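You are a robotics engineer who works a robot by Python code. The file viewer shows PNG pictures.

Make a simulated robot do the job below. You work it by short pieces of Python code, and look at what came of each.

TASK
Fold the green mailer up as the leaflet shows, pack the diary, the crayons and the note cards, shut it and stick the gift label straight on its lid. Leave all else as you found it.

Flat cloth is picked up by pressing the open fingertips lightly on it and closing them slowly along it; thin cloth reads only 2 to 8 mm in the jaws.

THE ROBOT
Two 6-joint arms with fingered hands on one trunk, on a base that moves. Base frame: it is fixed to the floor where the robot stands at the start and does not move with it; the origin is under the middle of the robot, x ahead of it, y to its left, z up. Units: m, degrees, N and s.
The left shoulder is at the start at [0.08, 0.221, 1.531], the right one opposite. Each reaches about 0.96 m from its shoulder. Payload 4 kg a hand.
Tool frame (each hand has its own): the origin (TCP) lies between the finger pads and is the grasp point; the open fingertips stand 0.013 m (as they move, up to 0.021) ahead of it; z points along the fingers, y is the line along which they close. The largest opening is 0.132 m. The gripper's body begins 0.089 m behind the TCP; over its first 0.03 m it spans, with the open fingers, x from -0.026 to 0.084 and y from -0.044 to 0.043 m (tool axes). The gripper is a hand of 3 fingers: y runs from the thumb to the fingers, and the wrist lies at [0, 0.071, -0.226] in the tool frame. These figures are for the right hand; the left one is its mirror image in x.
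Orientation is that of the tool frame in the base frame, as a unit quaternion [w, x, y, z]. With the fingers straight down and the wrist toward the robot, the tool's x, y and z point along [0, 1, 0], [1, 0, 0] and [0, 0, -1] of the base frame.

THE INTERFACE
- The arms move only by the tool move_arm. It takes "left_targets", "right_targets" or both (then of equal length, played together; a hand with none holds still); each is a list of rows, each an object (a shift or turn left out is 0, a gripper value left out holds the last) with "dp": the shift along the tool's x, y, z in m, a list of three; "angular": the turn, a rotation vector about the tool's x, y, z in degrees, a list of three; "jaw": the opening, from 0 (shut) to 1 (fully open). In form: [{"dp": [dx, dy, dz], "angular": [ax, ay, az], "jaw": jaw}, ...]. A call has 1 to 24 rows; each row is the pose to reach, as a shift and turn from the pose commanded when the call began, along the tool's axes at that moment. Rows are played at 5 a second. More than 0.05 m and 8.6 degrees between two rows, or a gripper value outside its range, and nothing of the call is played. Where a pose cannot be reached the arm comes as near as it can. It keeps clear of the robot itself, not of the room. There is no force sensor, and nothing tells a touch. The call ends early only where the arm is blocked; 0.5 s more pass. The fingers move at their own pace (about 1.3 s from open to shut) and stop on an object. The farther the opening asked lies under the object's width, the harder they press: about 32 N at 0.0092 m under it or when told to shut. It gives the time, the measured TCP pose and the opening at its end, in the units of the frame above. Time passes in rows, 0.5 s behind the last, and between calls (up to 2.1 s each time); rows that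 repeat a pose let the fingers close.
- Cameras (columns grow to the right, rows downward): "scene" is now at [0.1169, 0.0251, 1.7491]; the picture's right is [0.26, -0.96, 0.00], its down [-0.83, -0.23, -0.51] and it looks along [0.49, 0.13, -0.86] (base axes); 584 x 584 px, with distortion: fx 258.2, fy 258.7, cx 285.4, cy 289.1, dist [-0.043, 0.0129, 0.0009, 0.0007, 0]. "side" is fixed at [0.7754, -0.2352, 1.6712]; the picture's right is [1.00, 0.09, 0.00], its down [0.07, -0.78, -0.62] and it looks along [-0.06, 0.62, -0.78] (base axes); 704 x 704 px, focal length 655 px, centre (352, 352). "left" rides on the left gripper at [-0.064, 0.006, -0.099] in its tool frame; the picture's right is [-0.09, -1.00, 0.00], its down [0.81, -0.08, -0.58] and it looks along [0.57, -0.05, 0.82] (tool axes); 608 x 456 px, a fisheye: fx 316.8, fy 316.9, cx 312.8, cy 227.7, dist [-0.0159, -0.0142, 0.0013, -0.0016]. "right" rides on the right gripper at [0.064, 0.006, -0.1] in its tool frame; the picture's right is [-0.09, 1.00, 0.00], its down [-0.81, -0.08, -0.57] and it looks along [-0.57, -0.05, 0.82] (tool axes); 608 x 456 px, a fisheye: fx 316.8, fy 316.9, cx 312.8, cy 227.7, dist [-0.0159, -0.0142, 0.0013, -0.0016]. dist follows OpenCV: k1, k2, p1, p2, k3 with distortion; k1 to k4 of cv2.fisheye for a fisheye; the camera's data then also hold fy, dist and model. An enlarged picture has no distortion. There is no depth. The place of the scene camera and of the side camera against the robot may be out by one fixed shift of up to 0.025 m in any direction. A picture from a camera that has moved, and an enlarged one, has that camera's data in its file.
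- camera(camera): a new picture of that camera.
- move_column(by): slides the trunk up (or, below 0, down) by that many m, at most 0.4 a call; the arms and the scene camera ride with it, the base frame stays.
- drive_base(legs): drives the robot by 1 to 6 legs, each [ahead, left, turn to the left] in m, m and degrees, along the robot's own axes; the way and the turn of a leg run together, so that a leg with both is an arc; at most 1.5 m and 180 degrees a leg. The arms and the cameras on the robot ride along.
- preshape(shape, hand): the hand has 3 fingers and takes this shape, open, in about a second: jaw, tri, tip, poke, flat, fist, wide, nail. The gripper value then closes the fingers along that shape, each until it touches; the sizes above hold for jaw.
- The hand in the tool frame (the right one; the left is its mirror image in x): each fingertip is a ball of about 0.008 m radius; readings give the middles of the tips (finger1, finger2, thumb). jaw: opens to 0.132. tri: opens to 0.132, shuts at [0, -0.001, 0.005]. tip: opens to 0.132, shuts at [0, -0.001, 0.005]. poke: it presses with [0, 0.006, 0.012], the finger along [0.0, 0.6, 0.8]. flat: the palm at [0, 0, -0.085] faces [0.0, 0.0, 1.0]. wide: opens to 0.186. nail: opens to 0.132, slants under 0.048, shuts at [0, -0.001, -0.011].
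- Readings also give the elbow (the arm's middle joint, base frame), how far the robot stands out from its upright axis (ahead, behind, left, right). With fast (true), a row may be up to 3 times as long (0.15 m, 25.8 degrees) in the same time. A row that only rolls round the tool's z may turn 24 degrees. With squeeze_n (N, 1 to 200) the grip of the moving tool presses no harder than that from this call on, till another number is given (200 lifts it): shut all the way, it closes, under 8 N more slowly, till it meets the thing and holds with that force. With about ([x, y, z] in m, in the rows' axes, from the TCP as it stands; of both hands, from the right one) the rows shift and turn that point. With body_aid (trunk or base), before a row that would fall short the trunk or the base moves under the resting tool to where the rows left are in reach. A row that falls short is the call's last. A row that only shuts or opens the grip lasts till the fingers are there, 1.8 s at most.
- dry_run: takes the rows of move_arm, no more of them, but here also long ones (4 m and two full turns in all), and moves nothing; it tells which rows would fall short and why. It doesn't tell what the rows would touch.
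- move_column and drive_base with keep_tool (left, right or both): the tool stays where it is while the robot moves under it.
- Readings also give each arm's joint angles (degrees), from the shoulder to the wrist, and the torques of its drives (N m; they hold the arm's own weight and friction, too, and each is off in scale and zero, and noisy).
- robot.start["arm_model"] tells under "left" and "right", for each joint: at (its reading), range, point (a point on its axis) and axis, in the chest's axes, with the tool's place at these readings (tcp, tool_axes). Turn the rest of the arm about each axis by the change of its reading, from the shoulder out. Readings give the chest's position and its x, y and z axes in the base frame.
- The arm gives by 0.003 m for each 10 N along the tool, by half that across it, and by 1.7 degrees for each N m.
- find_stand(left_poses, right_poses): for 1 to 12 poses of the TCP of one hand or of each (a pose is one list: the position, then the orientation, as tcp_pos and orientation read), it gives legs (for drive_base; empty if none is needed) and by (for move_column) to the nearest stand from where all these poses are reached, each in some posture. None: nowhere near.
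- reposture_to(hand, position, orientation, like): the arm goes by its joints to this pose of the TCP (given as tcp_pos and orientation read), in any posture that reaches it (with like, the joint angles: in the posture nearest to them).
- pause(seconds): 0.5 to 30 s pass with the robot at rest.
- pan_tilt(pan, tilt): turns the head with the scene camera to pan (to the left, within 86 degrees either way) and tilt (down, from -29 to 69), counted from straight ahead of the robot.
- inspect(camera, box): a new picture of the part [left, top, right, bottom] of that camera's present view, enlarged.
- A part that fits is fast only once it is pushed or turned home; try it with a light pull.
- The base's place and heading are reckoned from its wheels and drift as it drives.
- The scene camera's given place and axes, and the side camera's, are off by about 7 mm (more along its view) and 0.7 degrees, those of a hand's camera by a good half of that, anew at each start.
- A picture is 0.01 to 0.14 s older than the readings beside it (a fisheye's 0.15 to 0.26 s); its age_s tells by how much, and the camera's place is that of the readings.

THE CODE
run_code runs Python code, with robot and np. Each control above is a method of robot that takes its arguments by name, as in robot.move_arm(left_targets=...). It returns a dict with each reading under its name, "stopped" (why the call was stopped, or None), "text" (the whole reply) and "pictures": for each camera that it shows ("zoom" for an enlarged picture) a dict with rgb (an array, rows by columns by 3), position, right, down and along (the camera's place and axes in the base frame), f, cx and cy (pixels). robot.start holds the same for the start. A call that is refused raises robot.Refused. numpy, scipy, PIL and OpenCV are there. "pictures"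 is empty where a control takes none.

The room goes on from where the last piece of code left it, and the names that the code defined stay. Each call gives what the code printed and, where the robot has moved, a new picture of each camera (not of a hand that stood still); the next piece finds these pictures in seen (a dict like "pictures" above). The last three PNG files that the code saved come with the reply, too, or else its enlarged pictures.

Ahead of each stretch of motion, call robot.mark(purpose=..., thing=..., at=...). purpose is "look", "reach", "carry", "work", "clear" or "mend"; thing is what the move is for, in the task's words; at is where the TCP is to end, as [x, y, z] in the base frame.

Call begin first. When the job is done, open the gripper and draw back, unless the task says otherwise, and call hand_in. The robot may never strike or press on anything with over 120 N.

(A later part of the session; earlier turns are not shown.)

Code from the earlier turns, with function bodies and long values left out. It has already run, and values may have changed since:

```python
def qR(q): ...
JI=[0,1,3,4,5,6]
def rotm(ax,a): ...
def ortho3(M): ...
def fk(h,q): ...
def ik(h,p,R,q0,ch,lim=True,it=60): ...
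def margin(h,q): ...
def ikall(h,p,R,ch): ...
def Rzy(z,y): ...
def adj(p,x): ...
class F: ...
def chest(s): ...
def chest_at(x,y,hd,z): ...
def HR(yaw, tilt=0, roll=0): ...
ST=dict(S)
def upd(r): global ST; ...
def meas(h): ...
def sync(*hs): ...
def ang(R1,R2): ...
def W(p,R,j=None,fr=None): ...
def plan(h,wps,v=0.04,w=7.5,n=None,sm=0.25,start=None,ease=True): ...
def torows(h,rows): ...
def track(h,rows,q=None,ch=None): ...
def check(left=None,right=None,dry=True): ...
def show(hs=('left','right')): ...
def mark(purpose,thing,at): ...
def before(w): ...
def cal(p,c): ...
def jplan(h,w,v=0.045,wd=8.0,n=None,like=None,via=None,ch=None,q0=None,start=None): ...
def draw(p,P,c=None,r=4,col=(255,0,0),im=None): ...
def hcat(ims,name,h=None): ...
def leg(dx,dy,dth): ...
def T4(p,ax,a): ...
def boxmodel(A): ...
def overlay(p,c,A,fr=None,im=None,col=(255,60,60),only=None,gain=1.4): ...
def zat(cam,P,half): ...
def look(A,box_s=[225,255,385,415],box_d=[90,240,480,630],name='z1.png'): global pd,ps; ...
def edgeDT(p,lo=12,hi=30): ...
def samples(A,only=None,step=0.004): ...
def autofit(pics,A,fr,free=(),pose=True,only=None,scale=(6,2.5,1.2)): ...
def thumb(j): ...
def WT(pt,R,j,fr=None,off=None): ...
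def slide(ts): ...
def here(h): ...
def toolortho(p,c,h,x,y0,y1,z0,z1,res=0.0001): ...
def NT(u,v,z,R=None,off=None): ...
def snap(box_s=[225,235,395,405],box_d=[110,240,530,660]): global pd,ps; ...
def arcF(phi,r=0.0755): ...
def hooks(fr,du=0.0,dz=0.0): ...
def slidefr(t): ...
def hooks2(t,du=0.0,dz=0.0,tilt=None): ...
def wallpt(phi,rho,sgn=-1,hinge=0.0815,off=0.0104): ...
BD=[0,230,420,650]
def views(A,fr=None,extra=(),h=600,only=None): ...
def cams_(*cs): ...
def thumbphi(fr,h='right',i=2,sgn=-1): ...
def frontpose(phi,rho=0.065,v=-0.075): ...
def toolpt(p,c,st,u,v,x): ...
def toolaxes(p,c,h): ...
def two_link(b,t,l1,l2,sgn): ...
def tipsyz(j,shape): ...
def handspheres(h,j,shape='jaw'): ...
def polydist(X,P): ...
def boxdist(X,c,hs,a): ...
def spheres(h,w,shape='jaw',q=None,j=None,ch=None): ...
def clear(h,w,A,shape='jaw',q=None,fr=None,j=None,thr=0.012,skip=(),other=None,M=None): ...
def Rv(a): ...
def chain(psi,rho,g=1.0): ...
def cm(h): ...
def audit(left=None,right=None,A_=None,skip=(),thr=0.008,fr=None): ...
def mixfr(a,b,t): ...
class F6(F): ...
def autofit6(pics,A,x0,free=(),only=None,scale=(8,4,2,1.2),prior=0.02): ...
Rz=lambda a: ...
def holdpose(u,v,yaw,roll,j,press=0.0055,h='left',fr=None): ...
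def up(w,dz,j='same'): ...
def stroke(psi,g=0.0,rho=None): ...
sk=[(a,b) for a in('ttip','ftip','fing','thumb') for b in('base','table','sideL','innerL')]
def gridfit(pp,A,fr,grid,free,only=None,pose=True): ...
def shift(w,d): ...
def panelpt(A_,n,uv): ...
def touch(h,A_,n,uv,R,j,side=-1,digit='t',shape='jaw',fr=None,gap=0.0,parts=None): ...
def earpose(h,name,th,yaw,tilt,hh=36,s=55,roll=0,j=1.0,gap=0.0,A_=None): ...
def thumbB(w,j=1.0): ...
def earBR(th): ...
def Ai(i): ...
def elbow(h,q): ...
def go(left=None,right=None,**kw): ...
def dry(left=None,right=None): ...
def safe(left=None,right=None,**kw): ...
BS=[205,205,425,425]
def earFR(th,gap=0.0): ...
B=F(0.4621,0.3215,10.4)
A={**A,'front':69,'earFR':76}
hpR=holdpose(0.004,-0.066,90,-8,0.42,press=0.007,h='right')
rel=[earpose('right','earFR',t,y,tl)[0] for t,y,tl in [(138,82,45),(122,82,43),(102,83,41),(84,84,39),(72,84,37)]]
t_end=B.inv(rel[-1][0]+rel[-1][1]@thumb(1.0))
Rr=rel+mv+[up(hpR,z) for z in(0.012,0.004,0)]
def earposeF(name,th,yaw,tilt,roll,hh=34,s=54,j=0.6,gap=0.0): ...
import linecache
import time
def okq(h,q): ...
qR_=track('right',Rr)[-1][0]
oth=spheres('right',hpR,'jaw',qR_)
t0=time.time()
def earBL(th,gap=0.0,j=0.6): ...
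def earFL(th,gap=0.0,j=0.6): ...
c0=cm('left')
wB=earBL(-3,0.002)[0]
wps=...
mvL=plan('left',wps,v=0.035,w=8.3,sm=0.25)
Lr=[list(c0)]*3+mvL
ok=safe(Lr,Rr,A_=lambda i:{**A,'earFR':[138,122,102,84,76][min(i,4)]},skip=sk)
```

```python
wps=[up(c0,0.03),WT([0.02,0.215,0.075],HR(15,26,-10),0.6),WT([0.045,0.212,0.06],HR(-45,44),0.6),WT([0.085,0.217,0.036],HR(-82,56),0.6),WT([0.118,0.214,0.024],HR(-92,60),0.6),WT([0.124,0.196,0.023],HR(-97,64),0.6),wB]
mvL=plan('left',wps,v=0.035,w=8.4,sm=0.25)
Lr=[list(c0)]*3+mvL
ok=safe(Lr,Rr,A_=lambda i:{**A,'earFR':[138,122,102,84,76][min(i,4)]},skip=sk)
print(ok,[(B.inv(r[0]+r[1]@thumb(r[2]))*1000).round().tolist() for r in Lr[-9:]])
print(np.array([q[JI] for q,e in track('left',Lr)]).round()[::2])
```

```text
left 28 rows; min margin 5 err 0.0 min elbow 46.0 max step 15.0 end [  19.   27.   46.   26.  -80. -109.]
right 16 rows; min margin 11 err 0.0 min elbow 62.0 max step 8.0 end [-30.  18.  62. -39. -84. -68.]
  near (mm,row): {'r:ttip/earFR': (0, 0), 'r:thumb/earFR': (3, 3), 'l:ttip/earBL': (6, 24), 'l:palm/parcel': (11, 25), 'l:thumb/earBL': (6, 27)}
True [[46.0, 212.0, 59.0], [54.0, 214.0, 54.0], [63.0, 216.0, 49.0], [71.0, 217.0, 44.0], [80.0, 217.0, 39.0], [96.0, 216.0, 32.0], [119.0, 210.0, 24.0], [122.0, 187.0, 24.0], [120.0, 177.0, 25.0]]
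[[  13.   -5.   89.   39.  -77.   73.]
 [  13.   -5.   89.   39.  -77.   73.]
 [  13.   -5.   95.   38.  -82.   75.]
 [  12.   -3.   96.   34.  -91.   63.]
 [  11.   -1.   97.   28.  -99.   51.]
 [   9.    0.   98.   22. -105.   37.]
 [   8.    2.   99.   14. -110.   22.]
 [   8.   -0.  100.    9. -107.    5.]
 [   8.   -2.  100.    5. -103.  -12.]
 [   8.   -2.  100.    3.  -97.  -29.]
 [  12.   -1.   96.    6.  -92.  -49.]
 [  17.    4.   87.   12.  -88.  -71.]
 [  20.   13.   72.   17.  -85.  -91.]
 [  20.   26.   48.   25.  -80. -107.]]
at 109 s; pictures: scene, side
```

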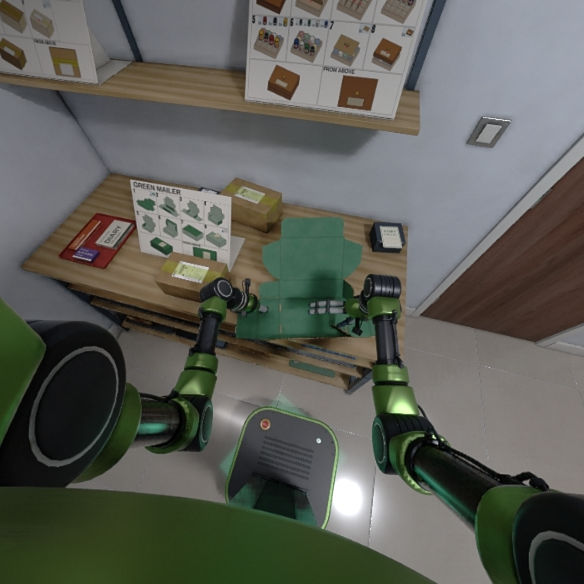

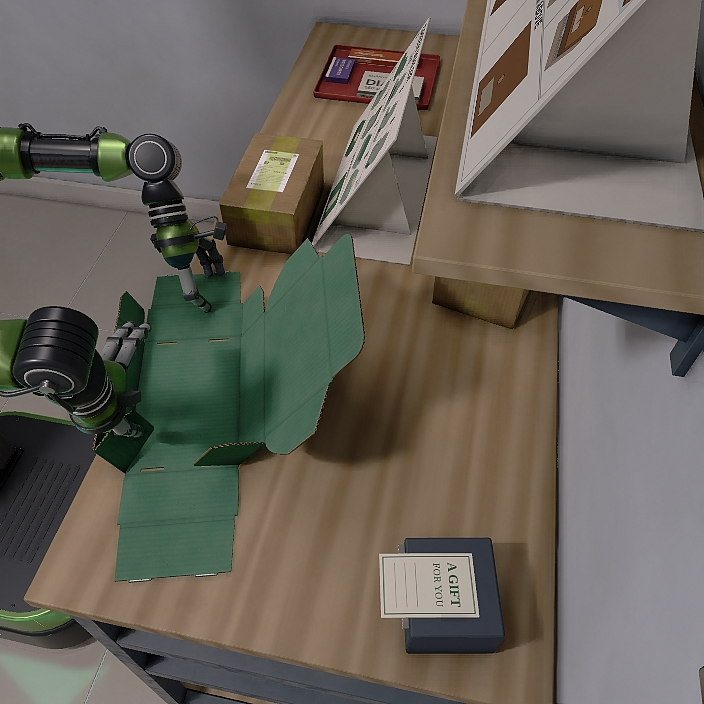

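```python
mvL=plan('left',wps,v=0.035,w=8.4,sm=0.25,n=24)
pv=[c0]+mvL; print(max(ang(a[1],b[1]) for a,b in zip(pv,pv[1:])),max(np.linalg.norm(a[0]-b[0]) for a,b in zip(pv,pv[1:])))
if max(ang(a[1],b[1]) for a,b in zip(pv,pv[1:]))>8.55:
    mvL=plan('left',wps,v=0.035,w=8.4,sm=0.25,n=24,ease=False); pv=[c0]+mvL; print(max(ang(a[1],b[1]) for a,b in zip(pv,pv[1:])),max(np.linalg.norm(a[0]-b[0]) for a,b in zip(pv,pv[1:])))
mvR=plan('right',[WT(t_end+[0.005,-0.004,0.06],HR(86,28),0.85),W([0.0,-0.068,0.115],HR(90,6,-8),0.45),up(hpR,0.025)],v=0.028,start=rel[-1][:2]+[1.0])+[up(hpR,z) for z in(0.012,0.004,0)]
if safe([list(c0)]*5+mvL,rel+mvR,A_=lambda i:{**A,'earFR':[138,122,102,84,76][min(i,4)]},skip=sk):
    mark('clear','ears of the green mailer',rel[-1][0])
    r=upd(robot.preshape(shape='jaw',hand='right')); print(r['stopped'],ST['right_shape'],ST['right_opening'])
    go(None,rel)
    if go.ok:
        mark('reach','ears of the green mailer',mvL[-1][0]); r=go(mvL,mvR)
    pp=snap(BS,BD); Bm,A2=autofit(pp+cams_('left'),A,B,free=['front','back','earFR','earBR','earFL','earBL'],scale=(5,2,1.2))
    hcat([overlay(p,c,A2,Bm) for p,c in pp],'z1.png',h=600)
```

```text
8.488687608460957 0.023219351330396328
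left 29 rows; min margin 5 err 0.0 min elbow 46.0 max step 14.0 end [  19.   27.   46.   26.  -80. -109.]
right 17 rows; min margin 11 err 0.0 min elbow 62.0 max step 7.0 end [-30.  18.  62. -39. -84. -68.]
  near (mm,row): {'r:ttip/earFR': (0, 0), 'r:thumb/earFR': (3, 3), 'l:ttip/earBL': (7, 26), 'l:palm/parcel': (11, 26), 'l:thumb/earBL': (6, 28)}
None jaw 0.132
right B [-44.3 -92.9  99.6] err(mm,B) [-1.7  0.1 -1. ] ang 0.24 open 0.132 q [ -9.  10.  88.  -3. -97. -92.] tq [-1.  11.9  8.5 -0.2 -0.1 -0. ]
   tips B [[-50.5, -29.5, 139.0], [-25.8, -31.3, 140.1], [-49.9, -150.8, 51.5]]
left B [115.6 162.5  68.8] err(mm,B) [-1.2  1.2 -1.4] ang 0.17 open 0.0789 q [  19.   27.   46.   26.  -80. -109.] tq [ 1.1 15.5  8.9  0.7 -0.2  0.2]
   tips B [[99.3, 140.4, 110.0], [123.7, 136.9, 109.7], [117.9, 177.9, 23.6]]
right B [  5.2 -63.5  17.7] err(mm,B) [1.2 2.5 8.3] ang 0.3 open 0.0558 q [-30.  18.  63. -40. -86. -69.] tq [-1.4  8.9  2.8  0.7  0.7  0.1]
   tips B [[-6.3, -27.3, 11.6], [17.4, -27.9, 14.8], [5.5, -99.9, 13.2]]
fit [0.4626 0.3194 0.8012] 10.34 {'front': np.float64(69.5), 'back': np.float64(54.1), 'earFR': np.float64(80.1), 'earBR': np.float64(75.0), 'earFL': np.float64(-5.7), 'earBL': np.float64(0.4)} inl 0.44
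at 117 s; pictures: scene, right, left, side, z1.png
```

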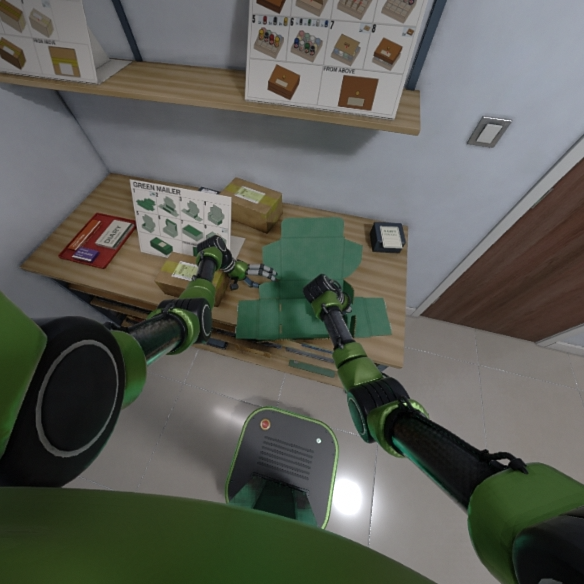

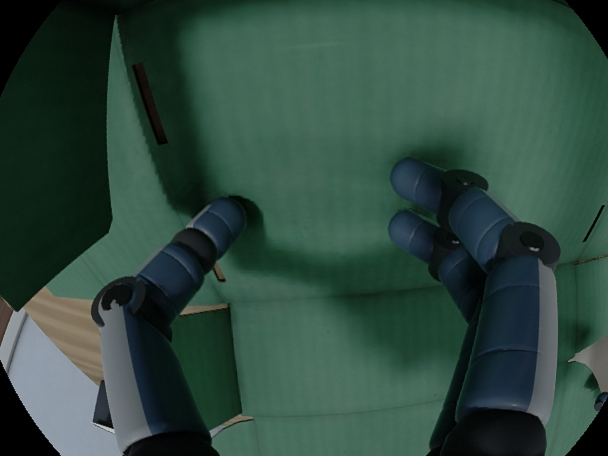

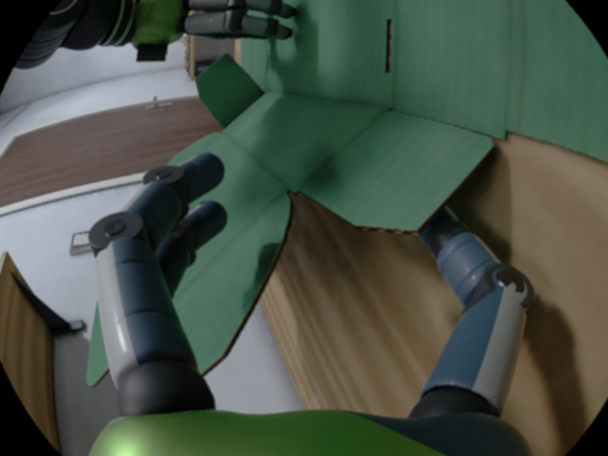

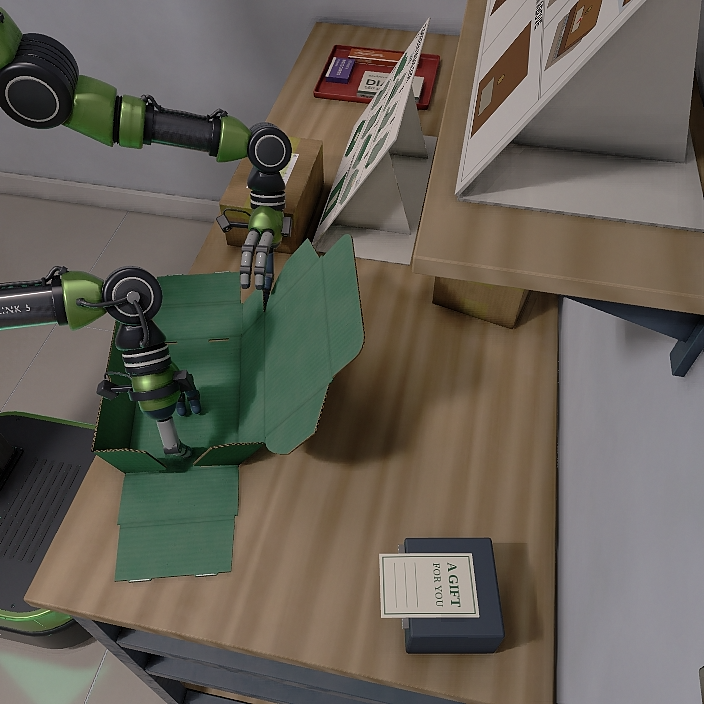

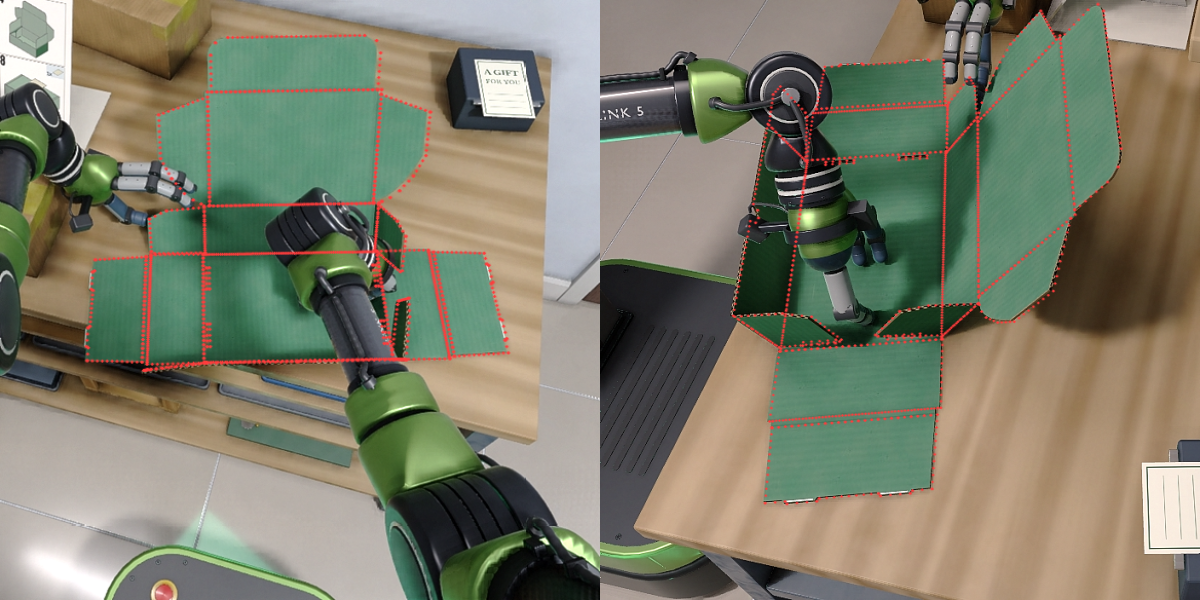

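```python
B=F(0.4624,0.3198,10.35); A={**A,'earFR':79,'earBR':74,'earFL':-4}
TE=[8,24,42,60,78,95,110,124,135,141,144]
Lr=[earBL(t)[0] for t in TE]
if safe(Lr,None,A_=lambda i:{**A,'earBL':TE[i]},skip=sk):
    mark('work','ears of the green mailer',Lr[-1][0]); r=go(Lr,None)
    pp=snap(BS,BD); Bm,A2=autofit(pp+cams_('left','right'),{**A,'earBL':140},B,free=['back','earBL'],scale=(5,2,1.2))
    hcat([overlay(p,c,A2,Bm) for p,c in pp],'z1.png',h=600); show()
```

```text
left 11 rows; min margin 27 err 0.0 min elbow 56.0 max step 9.0 end [ -2.   5.  88.   9. -85. -48.]
  near (mm,row): {'l:ttip/earBL': (0, 0), 'l:thumb/earBL': (2, 0)}
left B [79.7 61.2 95.7] err(mm,B) [-0.8  0.9  0.6] ang 0.31 open 0.0781 q [ -2.   5.  88.   9. -85. -48.] tq [ 1.1 10.9  9.   0.4  0.1  0.2]
   tips B [[82.5, 25.2, 129.6], [104.6, 36.0, 129.4], [68.4, 84.8, 55.7]]
fit [0.4624 0.3215 0.8012] 10.39 {'back': np.float64(54.3), 'earBL': np.float64(145.3)} inl 0.34
left B [79.7 61.2 95.7] err(mm,B) [-0.8  0.9  0.6] ang 0.31 open 0.0781 q [ -2.   5.  88.   9. -85. -48.] tq [ 1.1 10.9  9.   0.4  0.1  0.2]
   tips B [[82.5, 25.2, 129.6], [104.6, 36.0, 129.4], [68.4, 84.8, 55.7]]
right B [  5.4 -62.1  17.7] err(mm,B) [1.4 2.2 8.3] ang 0.24 open 0.0553 q [-30.  18.  63. -39. -85. -69.] tq [-1.6  8.2  3.3  0.7  0.7  0.1]
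   tips B [[-6.2, -25.9, 11.7], [17.6, -26.5, 14.9], [5.8, -98.5, 13.1]]
at 119 s; pictures: scene, left, side, z1.png
```

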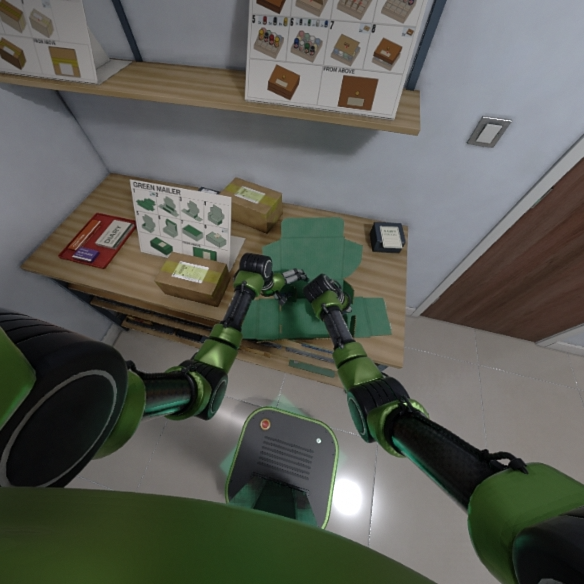

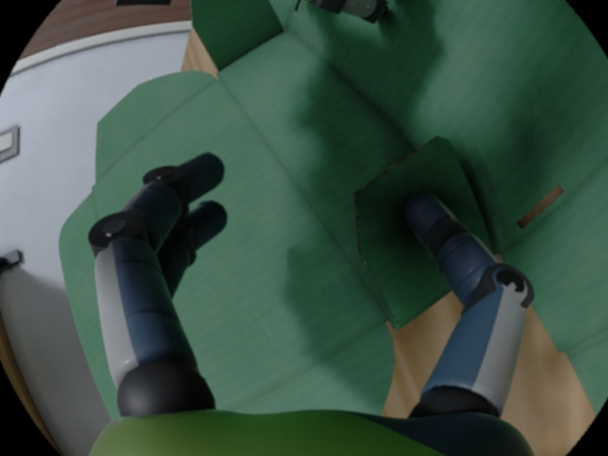

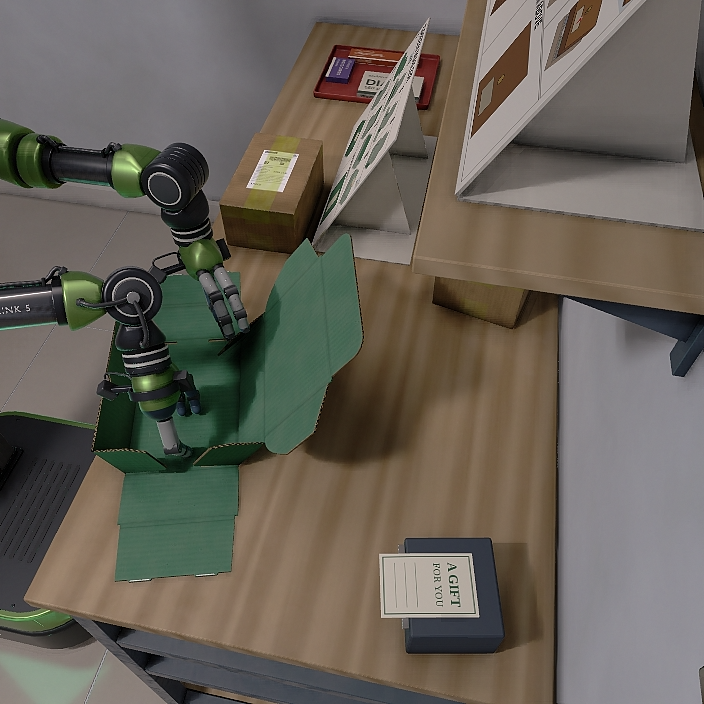

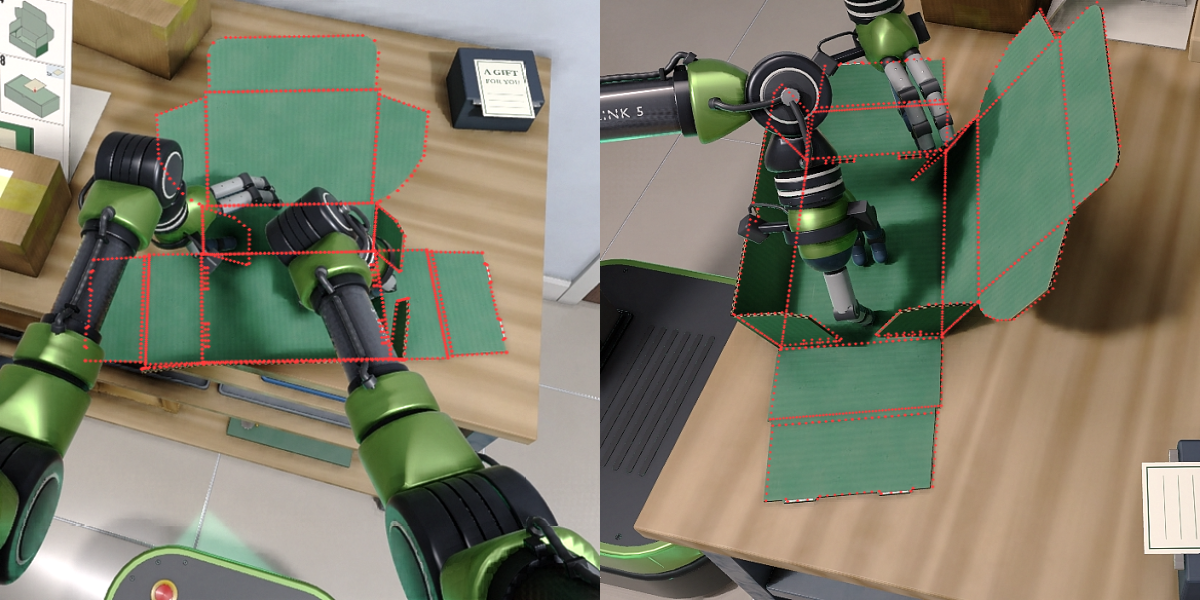

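```python
B=F(0.4624,0.3210,10.37); A={**A,'earBL':76}
def earFL(th,gap=0.0,j=0.6):
    w,A2=earpose('left','earFL',th,np.interp(th,[0,60,143],[-88,-82,-84]),np.interp(th,[0,60,143],[48,48,52]),j=j,gap=gap); w[2]=j; return w,A2
relL=[earpose('left','earBL',t,y,tl,j=0.6)[0][:2]+[0.6] for t,y,tl in [(138,-67,52),(122,-69,52),(100,-72,52),(78,-75,51)]]
mv=plan('left',[WT([0.03,0.18,0.054],HR(-80,50),0.6),WT([-0.05,0.215,0.04],HR(-88,49),0.6),WT([-0.108,0.217,0.028],HR(-92,48),0.6),WT([-0.121,0.197,0.027],HR(-92,48),0.6),earFL(-4,0.002)[0]],v=0.032,start=relL[-1],ease=False,sm=0.25)
Lr=relL+mv+[earFL(t)[0] for t in TE]; n0=len(relL)+len(mv)
print(len(Lr),np.array([elbow('left',q) for q,e in track('left',Lr)]).min(0))
okk=safe(Lr,None,A_=lambda i:{**A,'earBL':[138,122,100,78,76][min(i,4)],'earFL':-4 if i<n0 else TE[i-n0]},skip=sk); print(okk)
print([(B.inv(r[0]+r[1]@thumb(r[2]))*1000).round().tolist() for r in Lr[:n0+1]])
```

```text
23 [-0.00962863  0.20100598 -0.37613085]
left 23 rows; min margin 23 err 0.0 min elbow 88.0 max step 10.0 end [ -6.  -8. 102.  11. -88. -62.]
  near (mm,row): {'l:ttip/earBL': (0, 0), 'l:ttip/earFL': (0, 13), 'l:thumb/earFL': (0, 12)}
True
[[67.0, 89.0, 57.0], [61.0, 103.0, 61.0], [57.0, 124.0, 64.0], [61.0, 144.0, 61.0], [41.0, 167.0, 57.0], [18.0, 185.0, 52.0], [-9.0, 197.0, 47.0], [-36.0, 209.0, 43.0], [-64.0, 215.0, 37.0], [-93.0, 216.0, 31.0], [-116.0, 205.0, 27.0], [-116.0, 176.0, 27.0], [-99.0, 179.0, 34.0]]
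at 119 s; pictures: scene, side
```

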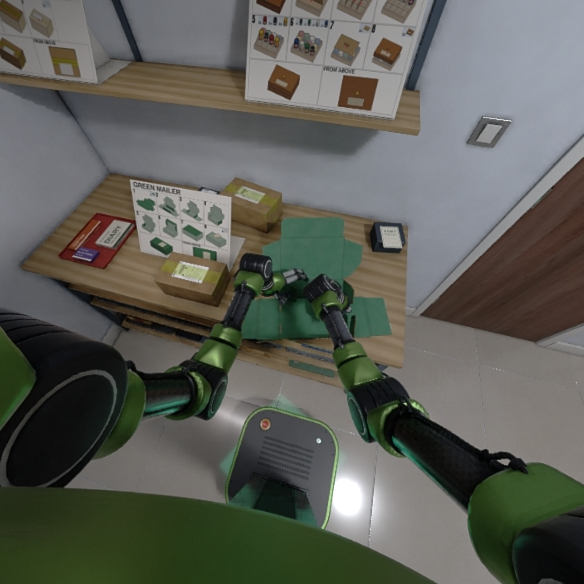

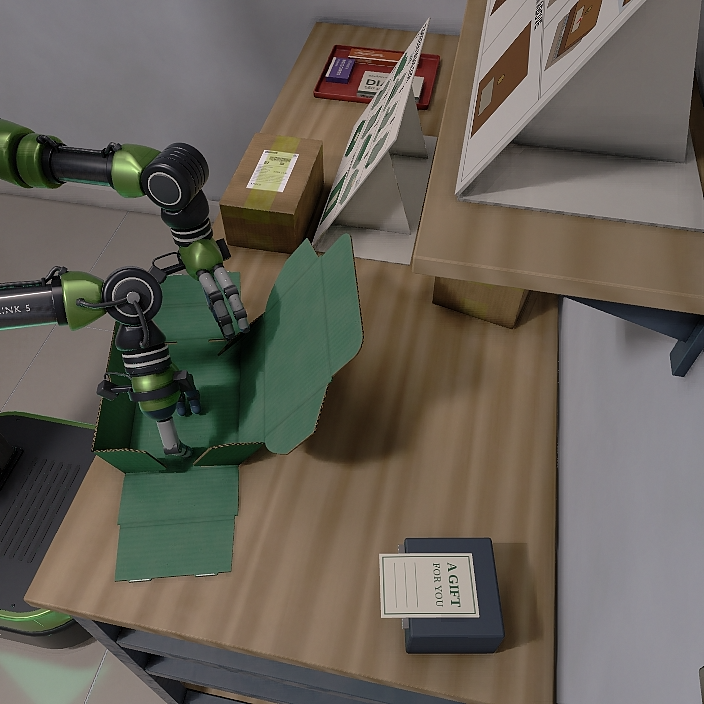

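```python
mv=[WT(np.array(p)/1000,HR(y,t),0.6) for p,y,t in [((38,170,57),-78,50.5),((8,192,51),-82,50),((-28,210,44),-86,49),((-65,221,37),-89,48.5),((-100,223,31),-92,48),((-121,213,28),-93,48),((-124,195,27),-92,48)]]+[earFL(-4,0.002)[0]]
Lr=relL+mv+[earFL(t)[0] for t in TE]; n0=len(relL)+len(mv)
print(len(Lr),np.array([elbow('left',q) for q,e in track('left',Lr)]).min(0))
if safe(Lr,None,A_=lambda i:{**A,'earBL':[138,122,100,78,76][min(i,4)],'earFL':-4 if i<n0 else TE[i-n0]},skip=sk):
    mark('work','ears of the green mailer',Lr[-1][0]); r=go(Lr,None)
    pp=snap(BS,BD); Bm,A2=autofit(pp+cams_('left','right'),{**A,'earFL':143},B,free=['front','back','earBL','earFL'],scale=(5,2,1.2))
    hcat([overlay(p,c,A2,Bm) for p,c in pp],'z1.png',h=600)
```

```text
23 [-0.01277181  0.19745504 -0.37618022]
left 23 rows; min margin 22 err 0.0 min elbow 88.0 max step 8.0 end [ -6.  -8. 102.  11. -88. -62.]
  near (mm,row): {'l:ttip/earBL': (0, 0), 'l:thumb/earFL': (0, 12), 'l:ttip/earFL': (0, 13)}
left B [-54.4  59.9  88.8] err(mm,B) [-0.9  1.8 -1.4] ang 0.36 open 0.0782 q [ -6.  -8. 101.  10. -88. -63.] tq [2.  5.9 8.7 0.7 0.  0. ]
   tips B [[-63.0, 25.0, 122.9], [-38.6, 28.3, 122.6], [-57.1, 84.5, 48.8]]
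fit [0.462  0.3199 0.8012] 10.45 {'front': np.float64(73.1), 'back': np.float64(52.7), 'earBL': np.float64(75.0), 'earFL': np.float64(144.4)} inl 0.4
at 124 s; pictures: scene, left, side, z1.png
```

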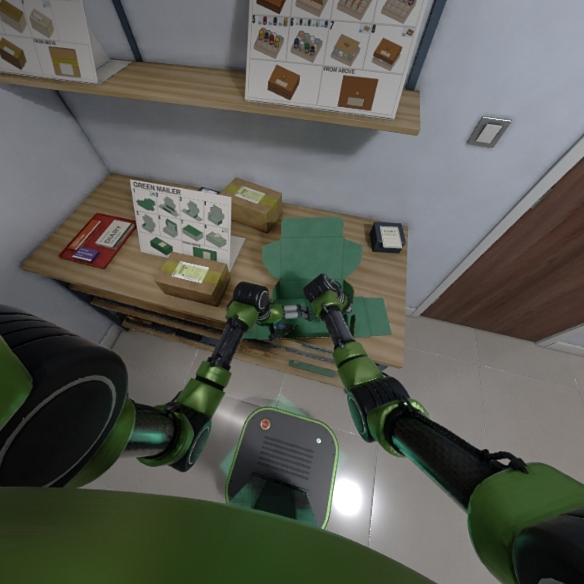

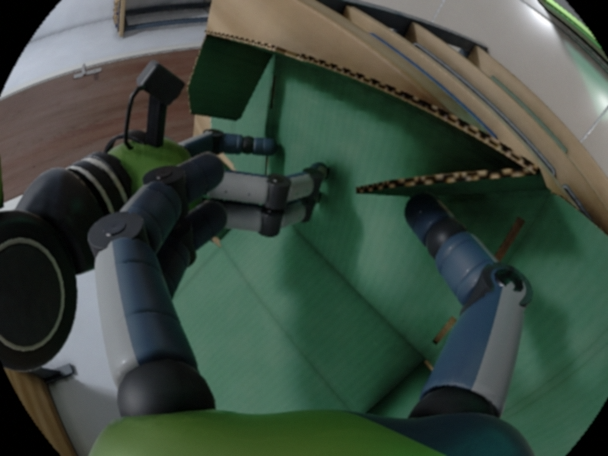

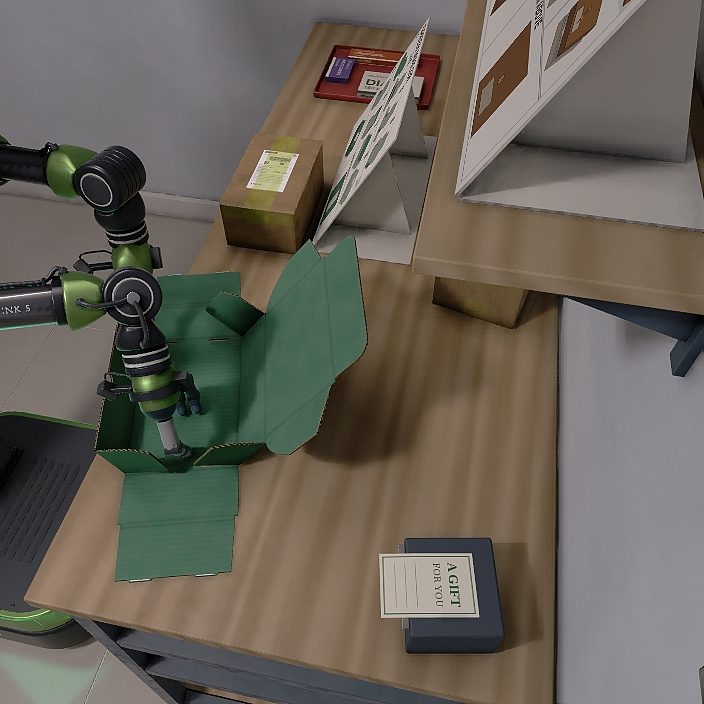

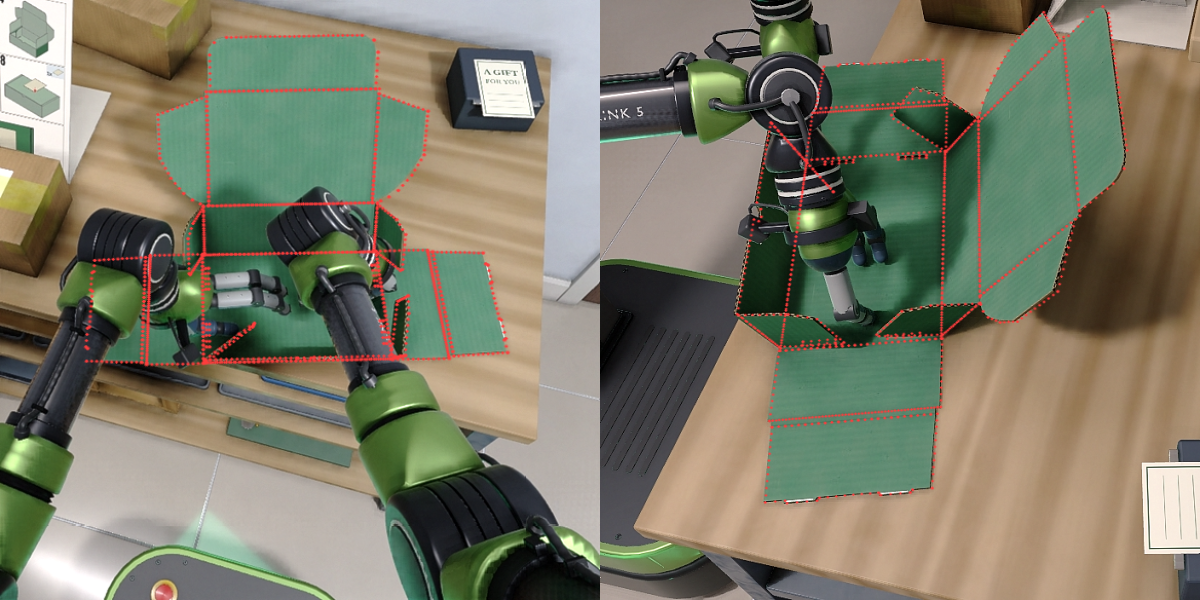

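```python
ks=sorted([k for k in linecache.cache if k.startswith('code')],key=lambda k:int(k[4:]) if k[4:].isdigit() else 0)
from scipy.optimize import minimize
def earsim(w0,mu=0.4,kw=3.5,ke=1.07,band=4,verbose=False,e0=75):
    V=[(69.5,53),(57.5,77.5),(71.5,26)]
    def pts(x):
        w,b=np.radians(x); out=[]
        for h,s in V:
            a=s*np.cos(b); out.append([-h*np.cos(w)+a*np.sin(w), 3+s*np.sin(b)-1.4, h*np.sin(w)+a*np.cos(w)-75.5]) # u from crease, inward from the outer wall's mid-plane, z over hinge
        return np.array(out)
    def loc(x,ph):
        P=pts(x); d=np.array([0,np.sin(ph),np.cos(ph)]); n=np.array([0,np.cos(ph),-np.sin(ph)])
        return np.c_[P[:,0],P@d,P@n-1.4]
    x=np.array([w0,0.]); N=np.zeros(3); kc=20.; log=[]
    for phd in np.arange(1,121,1.0):
        ph=np.radians(phd); L0=loc(x,np.radians(phd-1)); xp=x.copy()
        for it in range(12):
            def E(y):
                L=loc(y,ph); pen=np.clip(-L[:,2],0,None)*(L[:,0]>2)
                e=np.radians(1)*(0.5*kw*(y[0]-(w0-band))**2+kw*band*np.sqrt((y[0]-xp[0])**2+1e-4)+0.5*ke*(y[1]+90-e0)**2)
                return e+0.5*kc*(pen**2).sum()+0.5*5*min(y[1],0)**2+(mu*N*np.sqrt(((L[:,:2]-L0[:,:2])**2).sum(1)+1e-4)).sum()
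            x=minimize(E,x,method='Nelder-Mead',options=dict(xatol=1e-3,fatol=1e-5,initial_simplex=x+np.array([[0,0],[.3,0],[0,.3]]))).x
            L=loc(x,ph); N=0.5*N+0.5*kc*np.clip(-L[:,2],0,None)*(L[:,0]>2)
        if phd%15==0: log.append((int(phd),round(x[0]),round(x[1]),round(N.sum(),1)))
    return log
for w0 in (53,65,70,73,78):
    for mu in (0.3,0.4,0.5): print(w0,mu,earsim(w0,mu)[2:])
```

```text
53 0.3 [(45, 53, 12, np.float64(0.6)), (60, 53, 19, np.float64(1.1)), (75, 57, 30, np.float64(2.1)), (90, 64, 48, np.float64(5.2)), (105, 84, 80, np.float64(104.6)), (120, 88, 85, np.float64(508.2))]
53 0.4 [(45, 53, 12, np.float64(0.7)), (60, 54, 19, np.float64(1.3)), (75, 58, 29, np.float64(2.7)), (90, 64, 48, np.float64(7.1)), (105, 81, 76, np.float64(118.7)), (120, 86, 82, np.float64(511.2))]
53 0.5 [(45, 53, 12, np.float64(0.8)), (60, 54, 19, np.float64(1.5)), (75, 58, 29, np.float64(3.0)), (90, 64, 47, np.float64(11.1)), (105, 74, 65, np.float64(187.0)), (120, 78, 71, np.float64(535.1))]
65 0.3 [(45, 65, 11, np.float64(0.9)), (60, 65, 18, np.float64(1.8)), (75, 69, 29, np.float64(4.1)), (90, 81, 44, np.float64(8.9)), (105, 85, 0, np.float64(3.7)), (120, 85, -1, np.float64(9.1))]
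65 0.4 [(45, 65, 11, np.float64(1.1)), (60, 66, 17, np.float64(2.2)), (75, 70, 28, np.float64(5.5)), (90, 81, 43, np.float64(13.1)), (105, 85, 0, np.float64(2.0)), (120, 85, -1, np.float64(9.9))]
65 0.5 [(45, 65, 11, np.float64(1.2)), (60, 66, 17, np.float64(2.8)), (75, 70, 27, np.float64(8.5)), (90, 80, 41, np.float64(29.1)), (105, 82, 44, np.float64(391.4)), (120, 85, 46, np.float64(932.0))]
70 0.3 [(45, 70, 9, np.float64(0.9)), (60, 71, 14, np.float64(1.7)), (75, 75, 22, np.float64(3.4)), (90, 84, 28, np.float64(4.6)), (105, 85, 0, np.float64(3.4)), (120, 85, -1, np.float64(8.2))]
70 0.4 [(45, 70, 9, np.float64(1.0)), (60, 71, 14, np.float64(2.0)), (75, 75, 21, np.float64(4.5)), (90, 83, 29, np.float64(7.5)), (105, 85, 0, np.float64(2.8)), (120, 85, -1, np.float64(9.9))]
70 0.5 [(45, 70, 9, np.float64(1.2)), (60, 71, 14, np.float64(2.5)), (75, 75, 21, np.float64(7.0)), (90, 83, 29, np.float64(15.8)), (105, 93, 30, np.float64(9.1)), (120, 85, 0, np.float64(9.0))]
73 0.3 [(45, 73, 7, np.float64(0.9)), (60, 74, 12, np.float64(1.6)), (75, 77, 17, np.float64(2.9)), (90, 84, 19, np.float64(3.1)), (105, 85, 0, np.float64(2.9)), (120, 85, -1, np.float64(7.7))]
73 0.4 [(45, 73, 7, np.float64(1.0)), (60, 74, 12, np.float64(1.9)), (75, 77, 17, np.float64(3.9)), (90, 84, 21, np.float64(5.4)), (105, 85, 0, np.float64(2.9)), (120, 85, -1, np.float64(9.6))]
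73 0.5 [(45, 73, 7, np.float64(1.1)), (60, 74, 11, np.float64(2.3)), (75, 78, 17, np.float64(6.0)), (90, 83, 21, np.float64(11.2)), (105, 90, 18, np.float64(2.6)), (120, 85, -1, np.float64(9.4))]
78 0.3 [(45, 78, 4, np.float64(0.8)), (60, 79, 7, np.float64(1.3)), (75, 81, 9, np.float64(2.1)), (90, 85, 4, np.float64(1.3)), (105, 85, 0, np.float64(2.2)), (120, 86, -1, np.float64(6.6))]
78 0.4 [(45, 78, 4, np.float64(0.9)), (60, 79, 7, np.float64(1.6)), (75, 81, 9, np.float64(2.8)), (90, 84, 10, np.float64(3.2)), (105, 85, 0, np.float64(2.9)), (120, 85, -1, np.float64(8.8))]
78 0.5 [(45, 78, 4, np.float64(1.0)), (60, 79, 6, np.float64(1.9)), (75, 81, 9, np.float64(4.4)), (90, 84, 10, np.float64(6.5)), (105, 85, 0, np.float64(0.9)), (120, 85, -1, np.float64(9.5))]
at 124 s; pictures: none, as the robot has not moved
```

```python
B=F(0.4622,0.3205,10.4); A={**A,'front':72,'back':53,'earBL':75,'earFL':77}
def sidept(g,th,rho,off,u):
    t=np.radians(th); return np.array([u,g*(126+rho*np.cos(t)+off*np.sin(t)),1.3+rho*np.sin(t)-off*np.cos(t)])/1000
relF=[earpose('left','earFL',t,y,tl,j=0.6)[0][:2]+[0.6] for t,y,tl in [(138,-84,52),(122,-84,52),(100,-85,53),(78,-86,54)]]
mv=plan('left',[WT([-0.05,0.19,0.048],HR(-88,57),0.5),WT([-0.088,0.245,0.024],HR(-90,62),0.38),WT([-0.099,0.262,0.002],HR(-90,65),0.35),WT([-0.093,0.266,-0.015],HR(-90,66),0.35),WT([-0.058,0.266,-0.014],HR(-90,66),0.35)],v=0.026,start=relF[-1],sm=0.3)
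Lr=relF+mv
print([(B.inv(r[0]+r[1]@thumb(r[2]))*1000).round().tolist() for r in Lr])
print(np.array([elbow('left',q) for q,e in track('left',Lr)]).round(3)[3::2].tolist())
print(safe(Lr,None,A_=lambda i:{**A,'earFL':[138,122,100,78,77][min(i,4)]}))
TS=[1,4,9,16,25,35,46,57,68,78,87,95,101,106,109,110]
def lift(th): return WT(sidept(1,th,139,10.4,np.interp(th,[0,20,60,110],[-57,-54,-30,-15])),HR(-90,np.interp(th,[0,60,110],[66,72,72])),0.35)
q=track('left',Lr)[-1][0]; oth=spheres('right',cm('right'),'jaw',np.array(ST['right_joint angles']))
for th in TS[::3]:
    w=lift(th); q,e=ik('left',w[0],w[1],q,chest(ST),lim=False); print(th,q[JI].round(),okq('left',q),clear('left',w,{**A,'sideL':th},q=q,other=oth))
```

```text
[[-50.0, 89.0, 50.0], [-43.0, 103.0, 52.0], [-39.0, 124.0, 53.0], [-44.0, 144.0, 52.0], [-44.0, 151.0, 51.0], [-47.0, 171.0, 50.0], [-52.0, 192.0, 46.0], [-64.0, 211.0, 39.0], [-77.0, 229.0, 31.0], [-89.0, 246.0, 21.0], [-97.0, 260.0, 4.0], [-88.0, 266.0, -14.0], [-66.0, 266.0, -14.0], [-58.0, 266.0, -14.0]]
[[0.056, 0.216, -0.376], [0.051, 0.213, -0.375], [0.044, 0.205, -0.375], [0.044, 0.197, -0.374], [0.067, 0.211, -0.376], [0.089, 0.228, -0.376]]
left 14 rows; min margin 25 err 0.0 min elbow 78.0 max step 7.0 end [  37.   -3.   78.   24.  -85. -116.]
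  near (mm,row): {'l:ttip/earFL': (0, 0), 'l:ttip/innerL': (5, 12), 'l:thumb/innerL': (5, 12)}
True
1 [  37.   -4.   79.   24.  -86. -115.] True {'ttip/innerL': 0, 'thumb/innerL': 0}
16 [  37.   -5.   86.   26.  -92. -113.] True {'ttip/innerL': 0, 'thumb/innerL': 4}
46 [  33.   -5.   96.   30.  -99. -104.] True {'ttip/innerL': 0, 'thumb/innerL': 11}
78 [ 23.  -5. 102.  32. -99. -92.] True {'ttip/innerL': 0}
101 [ 13.  -4. 102.  32. -95. -84.] True {'ttip/innerL': 0}
110 [ 10.  -4. 100.  32. -92. -81.] True {'ttip/innerL': 0, 'fing/other': 16, 'ftip/other': 14}
at 124 s; pictures: scene, side
```

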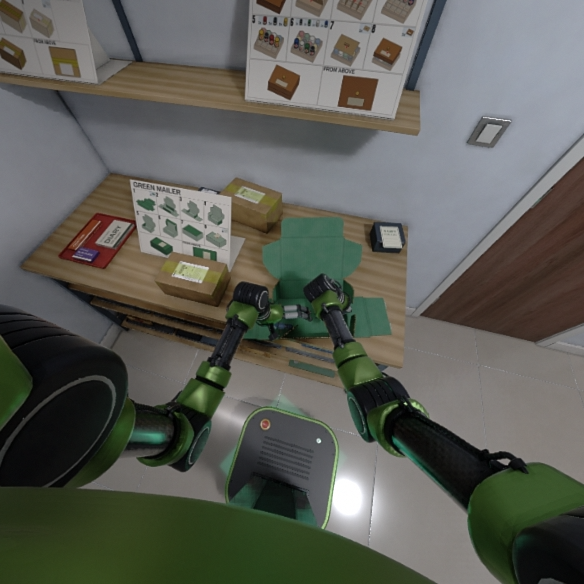

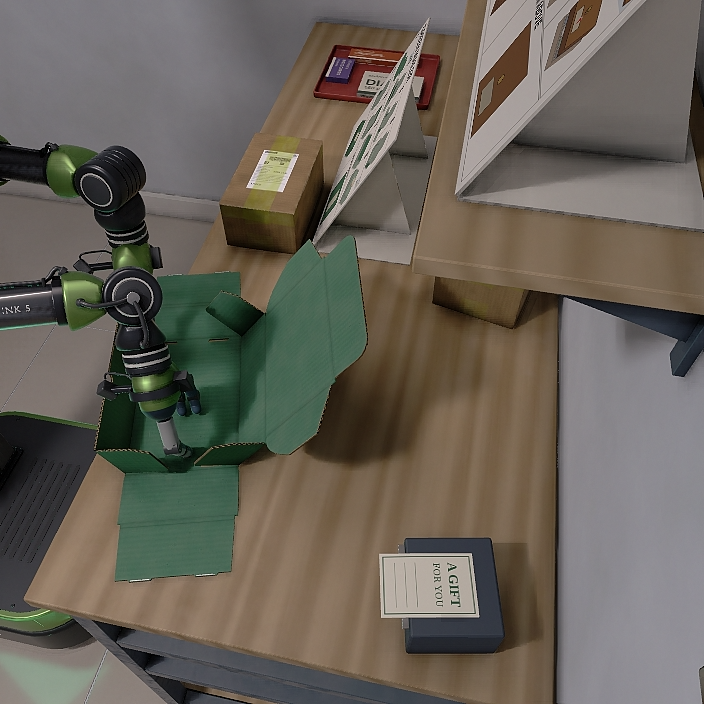

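```python
mv=[WT(np.array(p)/1000,HR(y,t),j) for p,y,t,j in [((-48,172,49),-87,55.5,0.55),((-60,203,42),-88,58,0.48),((-79,232,31),-89,60.5,0.41),((-95,253,16),-90,63,0.36),((-101,263,-2),-90,65,0.35),((-95,266,-15),-90,66,0.35),((-78,266,-16),-90,66,0.35),((-63,266,-15),-90,66,0.35),((-58,266,-14),-90,66,0.35)]]
Lr=relF+mv
if safe(Lr,None,A_=lambda i:{**A,'earFL':[138,122,100,78,77][min(i,4)]}):
    mark('reach','left side wall of the green mailer',Lr[-1][0]); r=go(Lr,None)
    pp=snap(BS,BD); Bm,A2=autofit(pp+cams_('left','right'),A,B,free=['front','back','earBL','earFL','sideL'],scale=(5,2,1.2))
    hcat([overlay(p,c,A2,Bm) for p,c in pp],'z1.png',h=600)
```

```text
left 13 rows; min margin 25 err 0.0 min elbow 78.0 max step 10.0 end [  37.   -3.   78.   24.  -85. -116.]
  near (mm,row): {'l:ttip/earFL': (0, 0), 'l:ttip/innerL': (5, 12), 'l:thumb/innerL': (5, 12)}
left B [-61.2 256.8  14.6] err(mm,B) [-3.2  0.  -2. ] ang 0.23 open 0.0464 q [  38.   -3.   77.   24.  -84. -116.] tq [ 1.3  6.5  8.1  0.7 -0.4  0.2]
   tips B [[-73.4, 239.9, 41.1], [-49.0, 238.8, 40.8], [-61.0, 265.6, -15.5]]
fit [0.4618 0.3206 0.8012] 10.52 {'front': np.float64(73.0), 'back': np.float64(52.3), 'earBL': np.float64(72.1), 'earFL': np.float64(73.8), 'sideL': np.float64(0.8)} inl 0.4
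at 127 s; pictures: scene, left, side, z1.png
```

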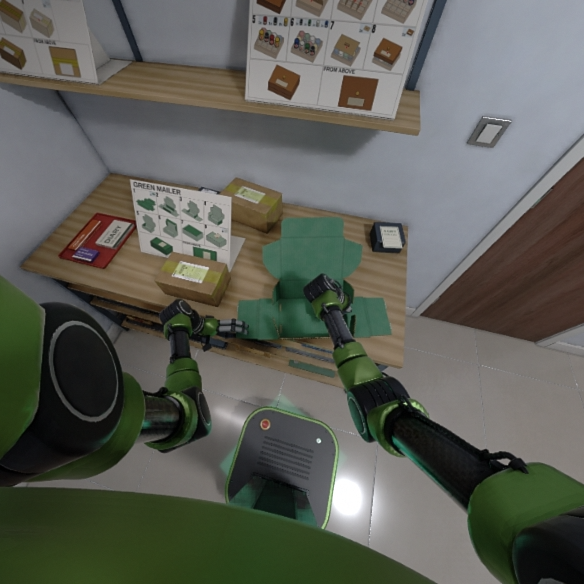

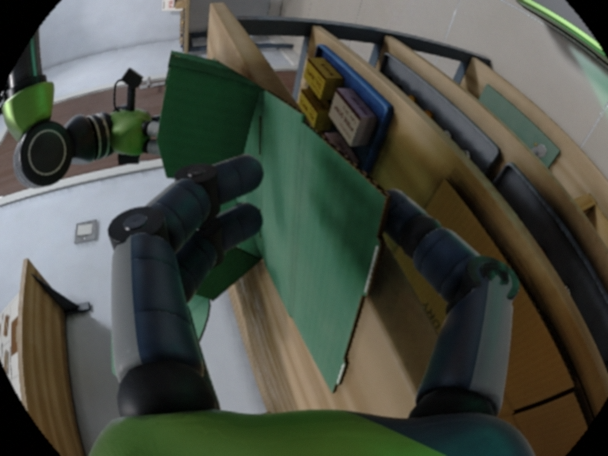

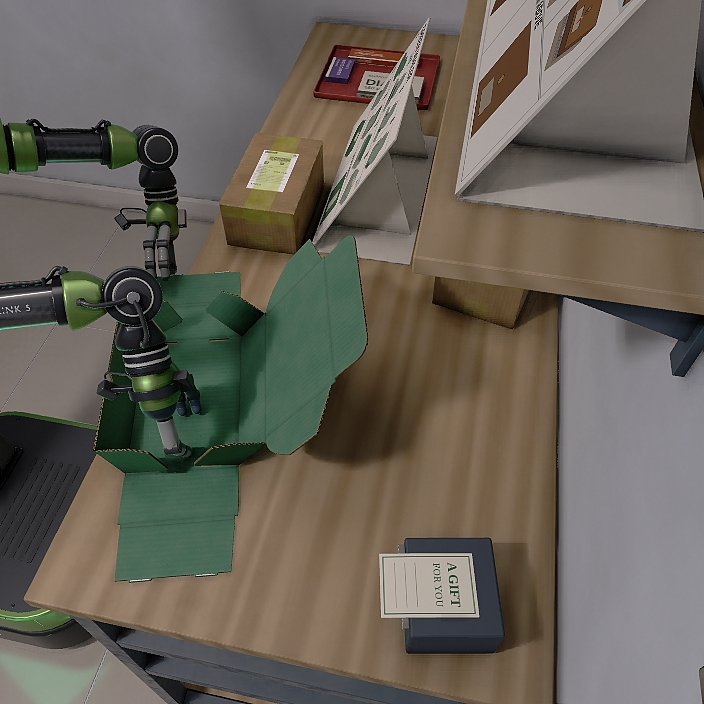

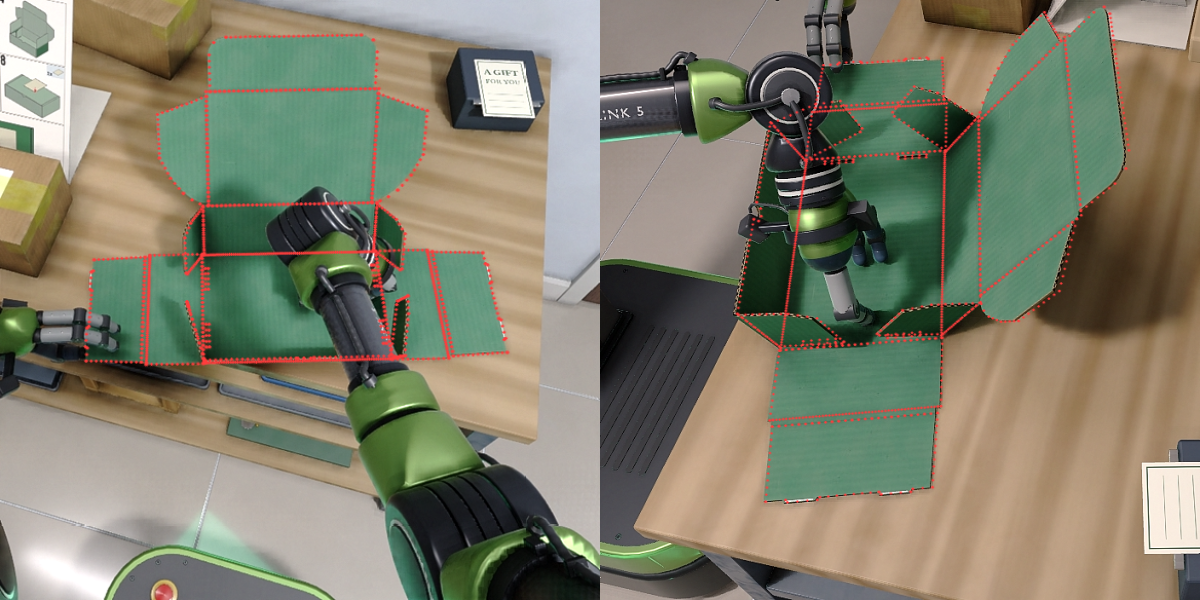

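```python
TS=[1,5,11,19,29,40,52,64,75,85,93,100,105,108]
Lr=[lift(t) for t in TS]
if safe(Lr,None,A_=lambda i:{**A,'sideL':TS[i]}):
    mark('work','left side wall of the green mailer',Lr[-1][0]); r=go(Lr,None); show(['right'])
    pp=snap(BS,BD); Bm,A2=autofit(pp+cams_('left','right'),{**A,'sideL':100,'topL':15,'earBL':105,'earFL':115},B,free=['front','back','earBL','earFL','sideL','topL'],scale=(8,4,2,1.2))
    hcat([overlay(p,c,A2,Bm) for p,c in pp],'z1.png',h=600)
```

```text
left 14 rows; min margin 15 err 0.0 min elbow 79.0 max step 5.0 end [ 11.  -4. 101.  32. -93. -82.]
  near (mm,row): {'l:ttip/innerL': (0, 0), 'l:thumb/innerL': (0, 0)}
left B [-15.8  88.5 167.2] err(mm,B) [-0.2  1.6 -0.9] ang 0.41 open 0.0458 q [ 11.  -4. 100.  32. -93. -82.] tq [1.6 7.5 8.6 1.  0.2 0.2]
   tips B [[-27.9, 74.4, 195.3], [-3.5, 73.1, 195.0], [-15.8, 94.4, 136.4]]
right B [  5.7 -62.6  17.6] err(mm,B) [1.6 2.4 8.2] ang 0.44 open 0.0562 q [-30.  18.  63. -40. -85. -69.] tq [-1.6  8.9  3.7  0.6  0.7  0.1]
   tips B [[-6.0, -26.4, 11.5], [17.8, -26.9, 14.7], [6.1, -99.0, 13.1]]
fit [0.463  0.3203 0.8012] 10.23 {'front': np.float64(69.8), 'back': np.float64(53.0), 'earBL': np.float64(107.7), 'earFL': np.float64(126.9), 'sideL': np.float64(96.4), 'topL': np.float64(26.8)} inl 0.39
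at 131 s; pictures: scene, left, side, z1.png
```

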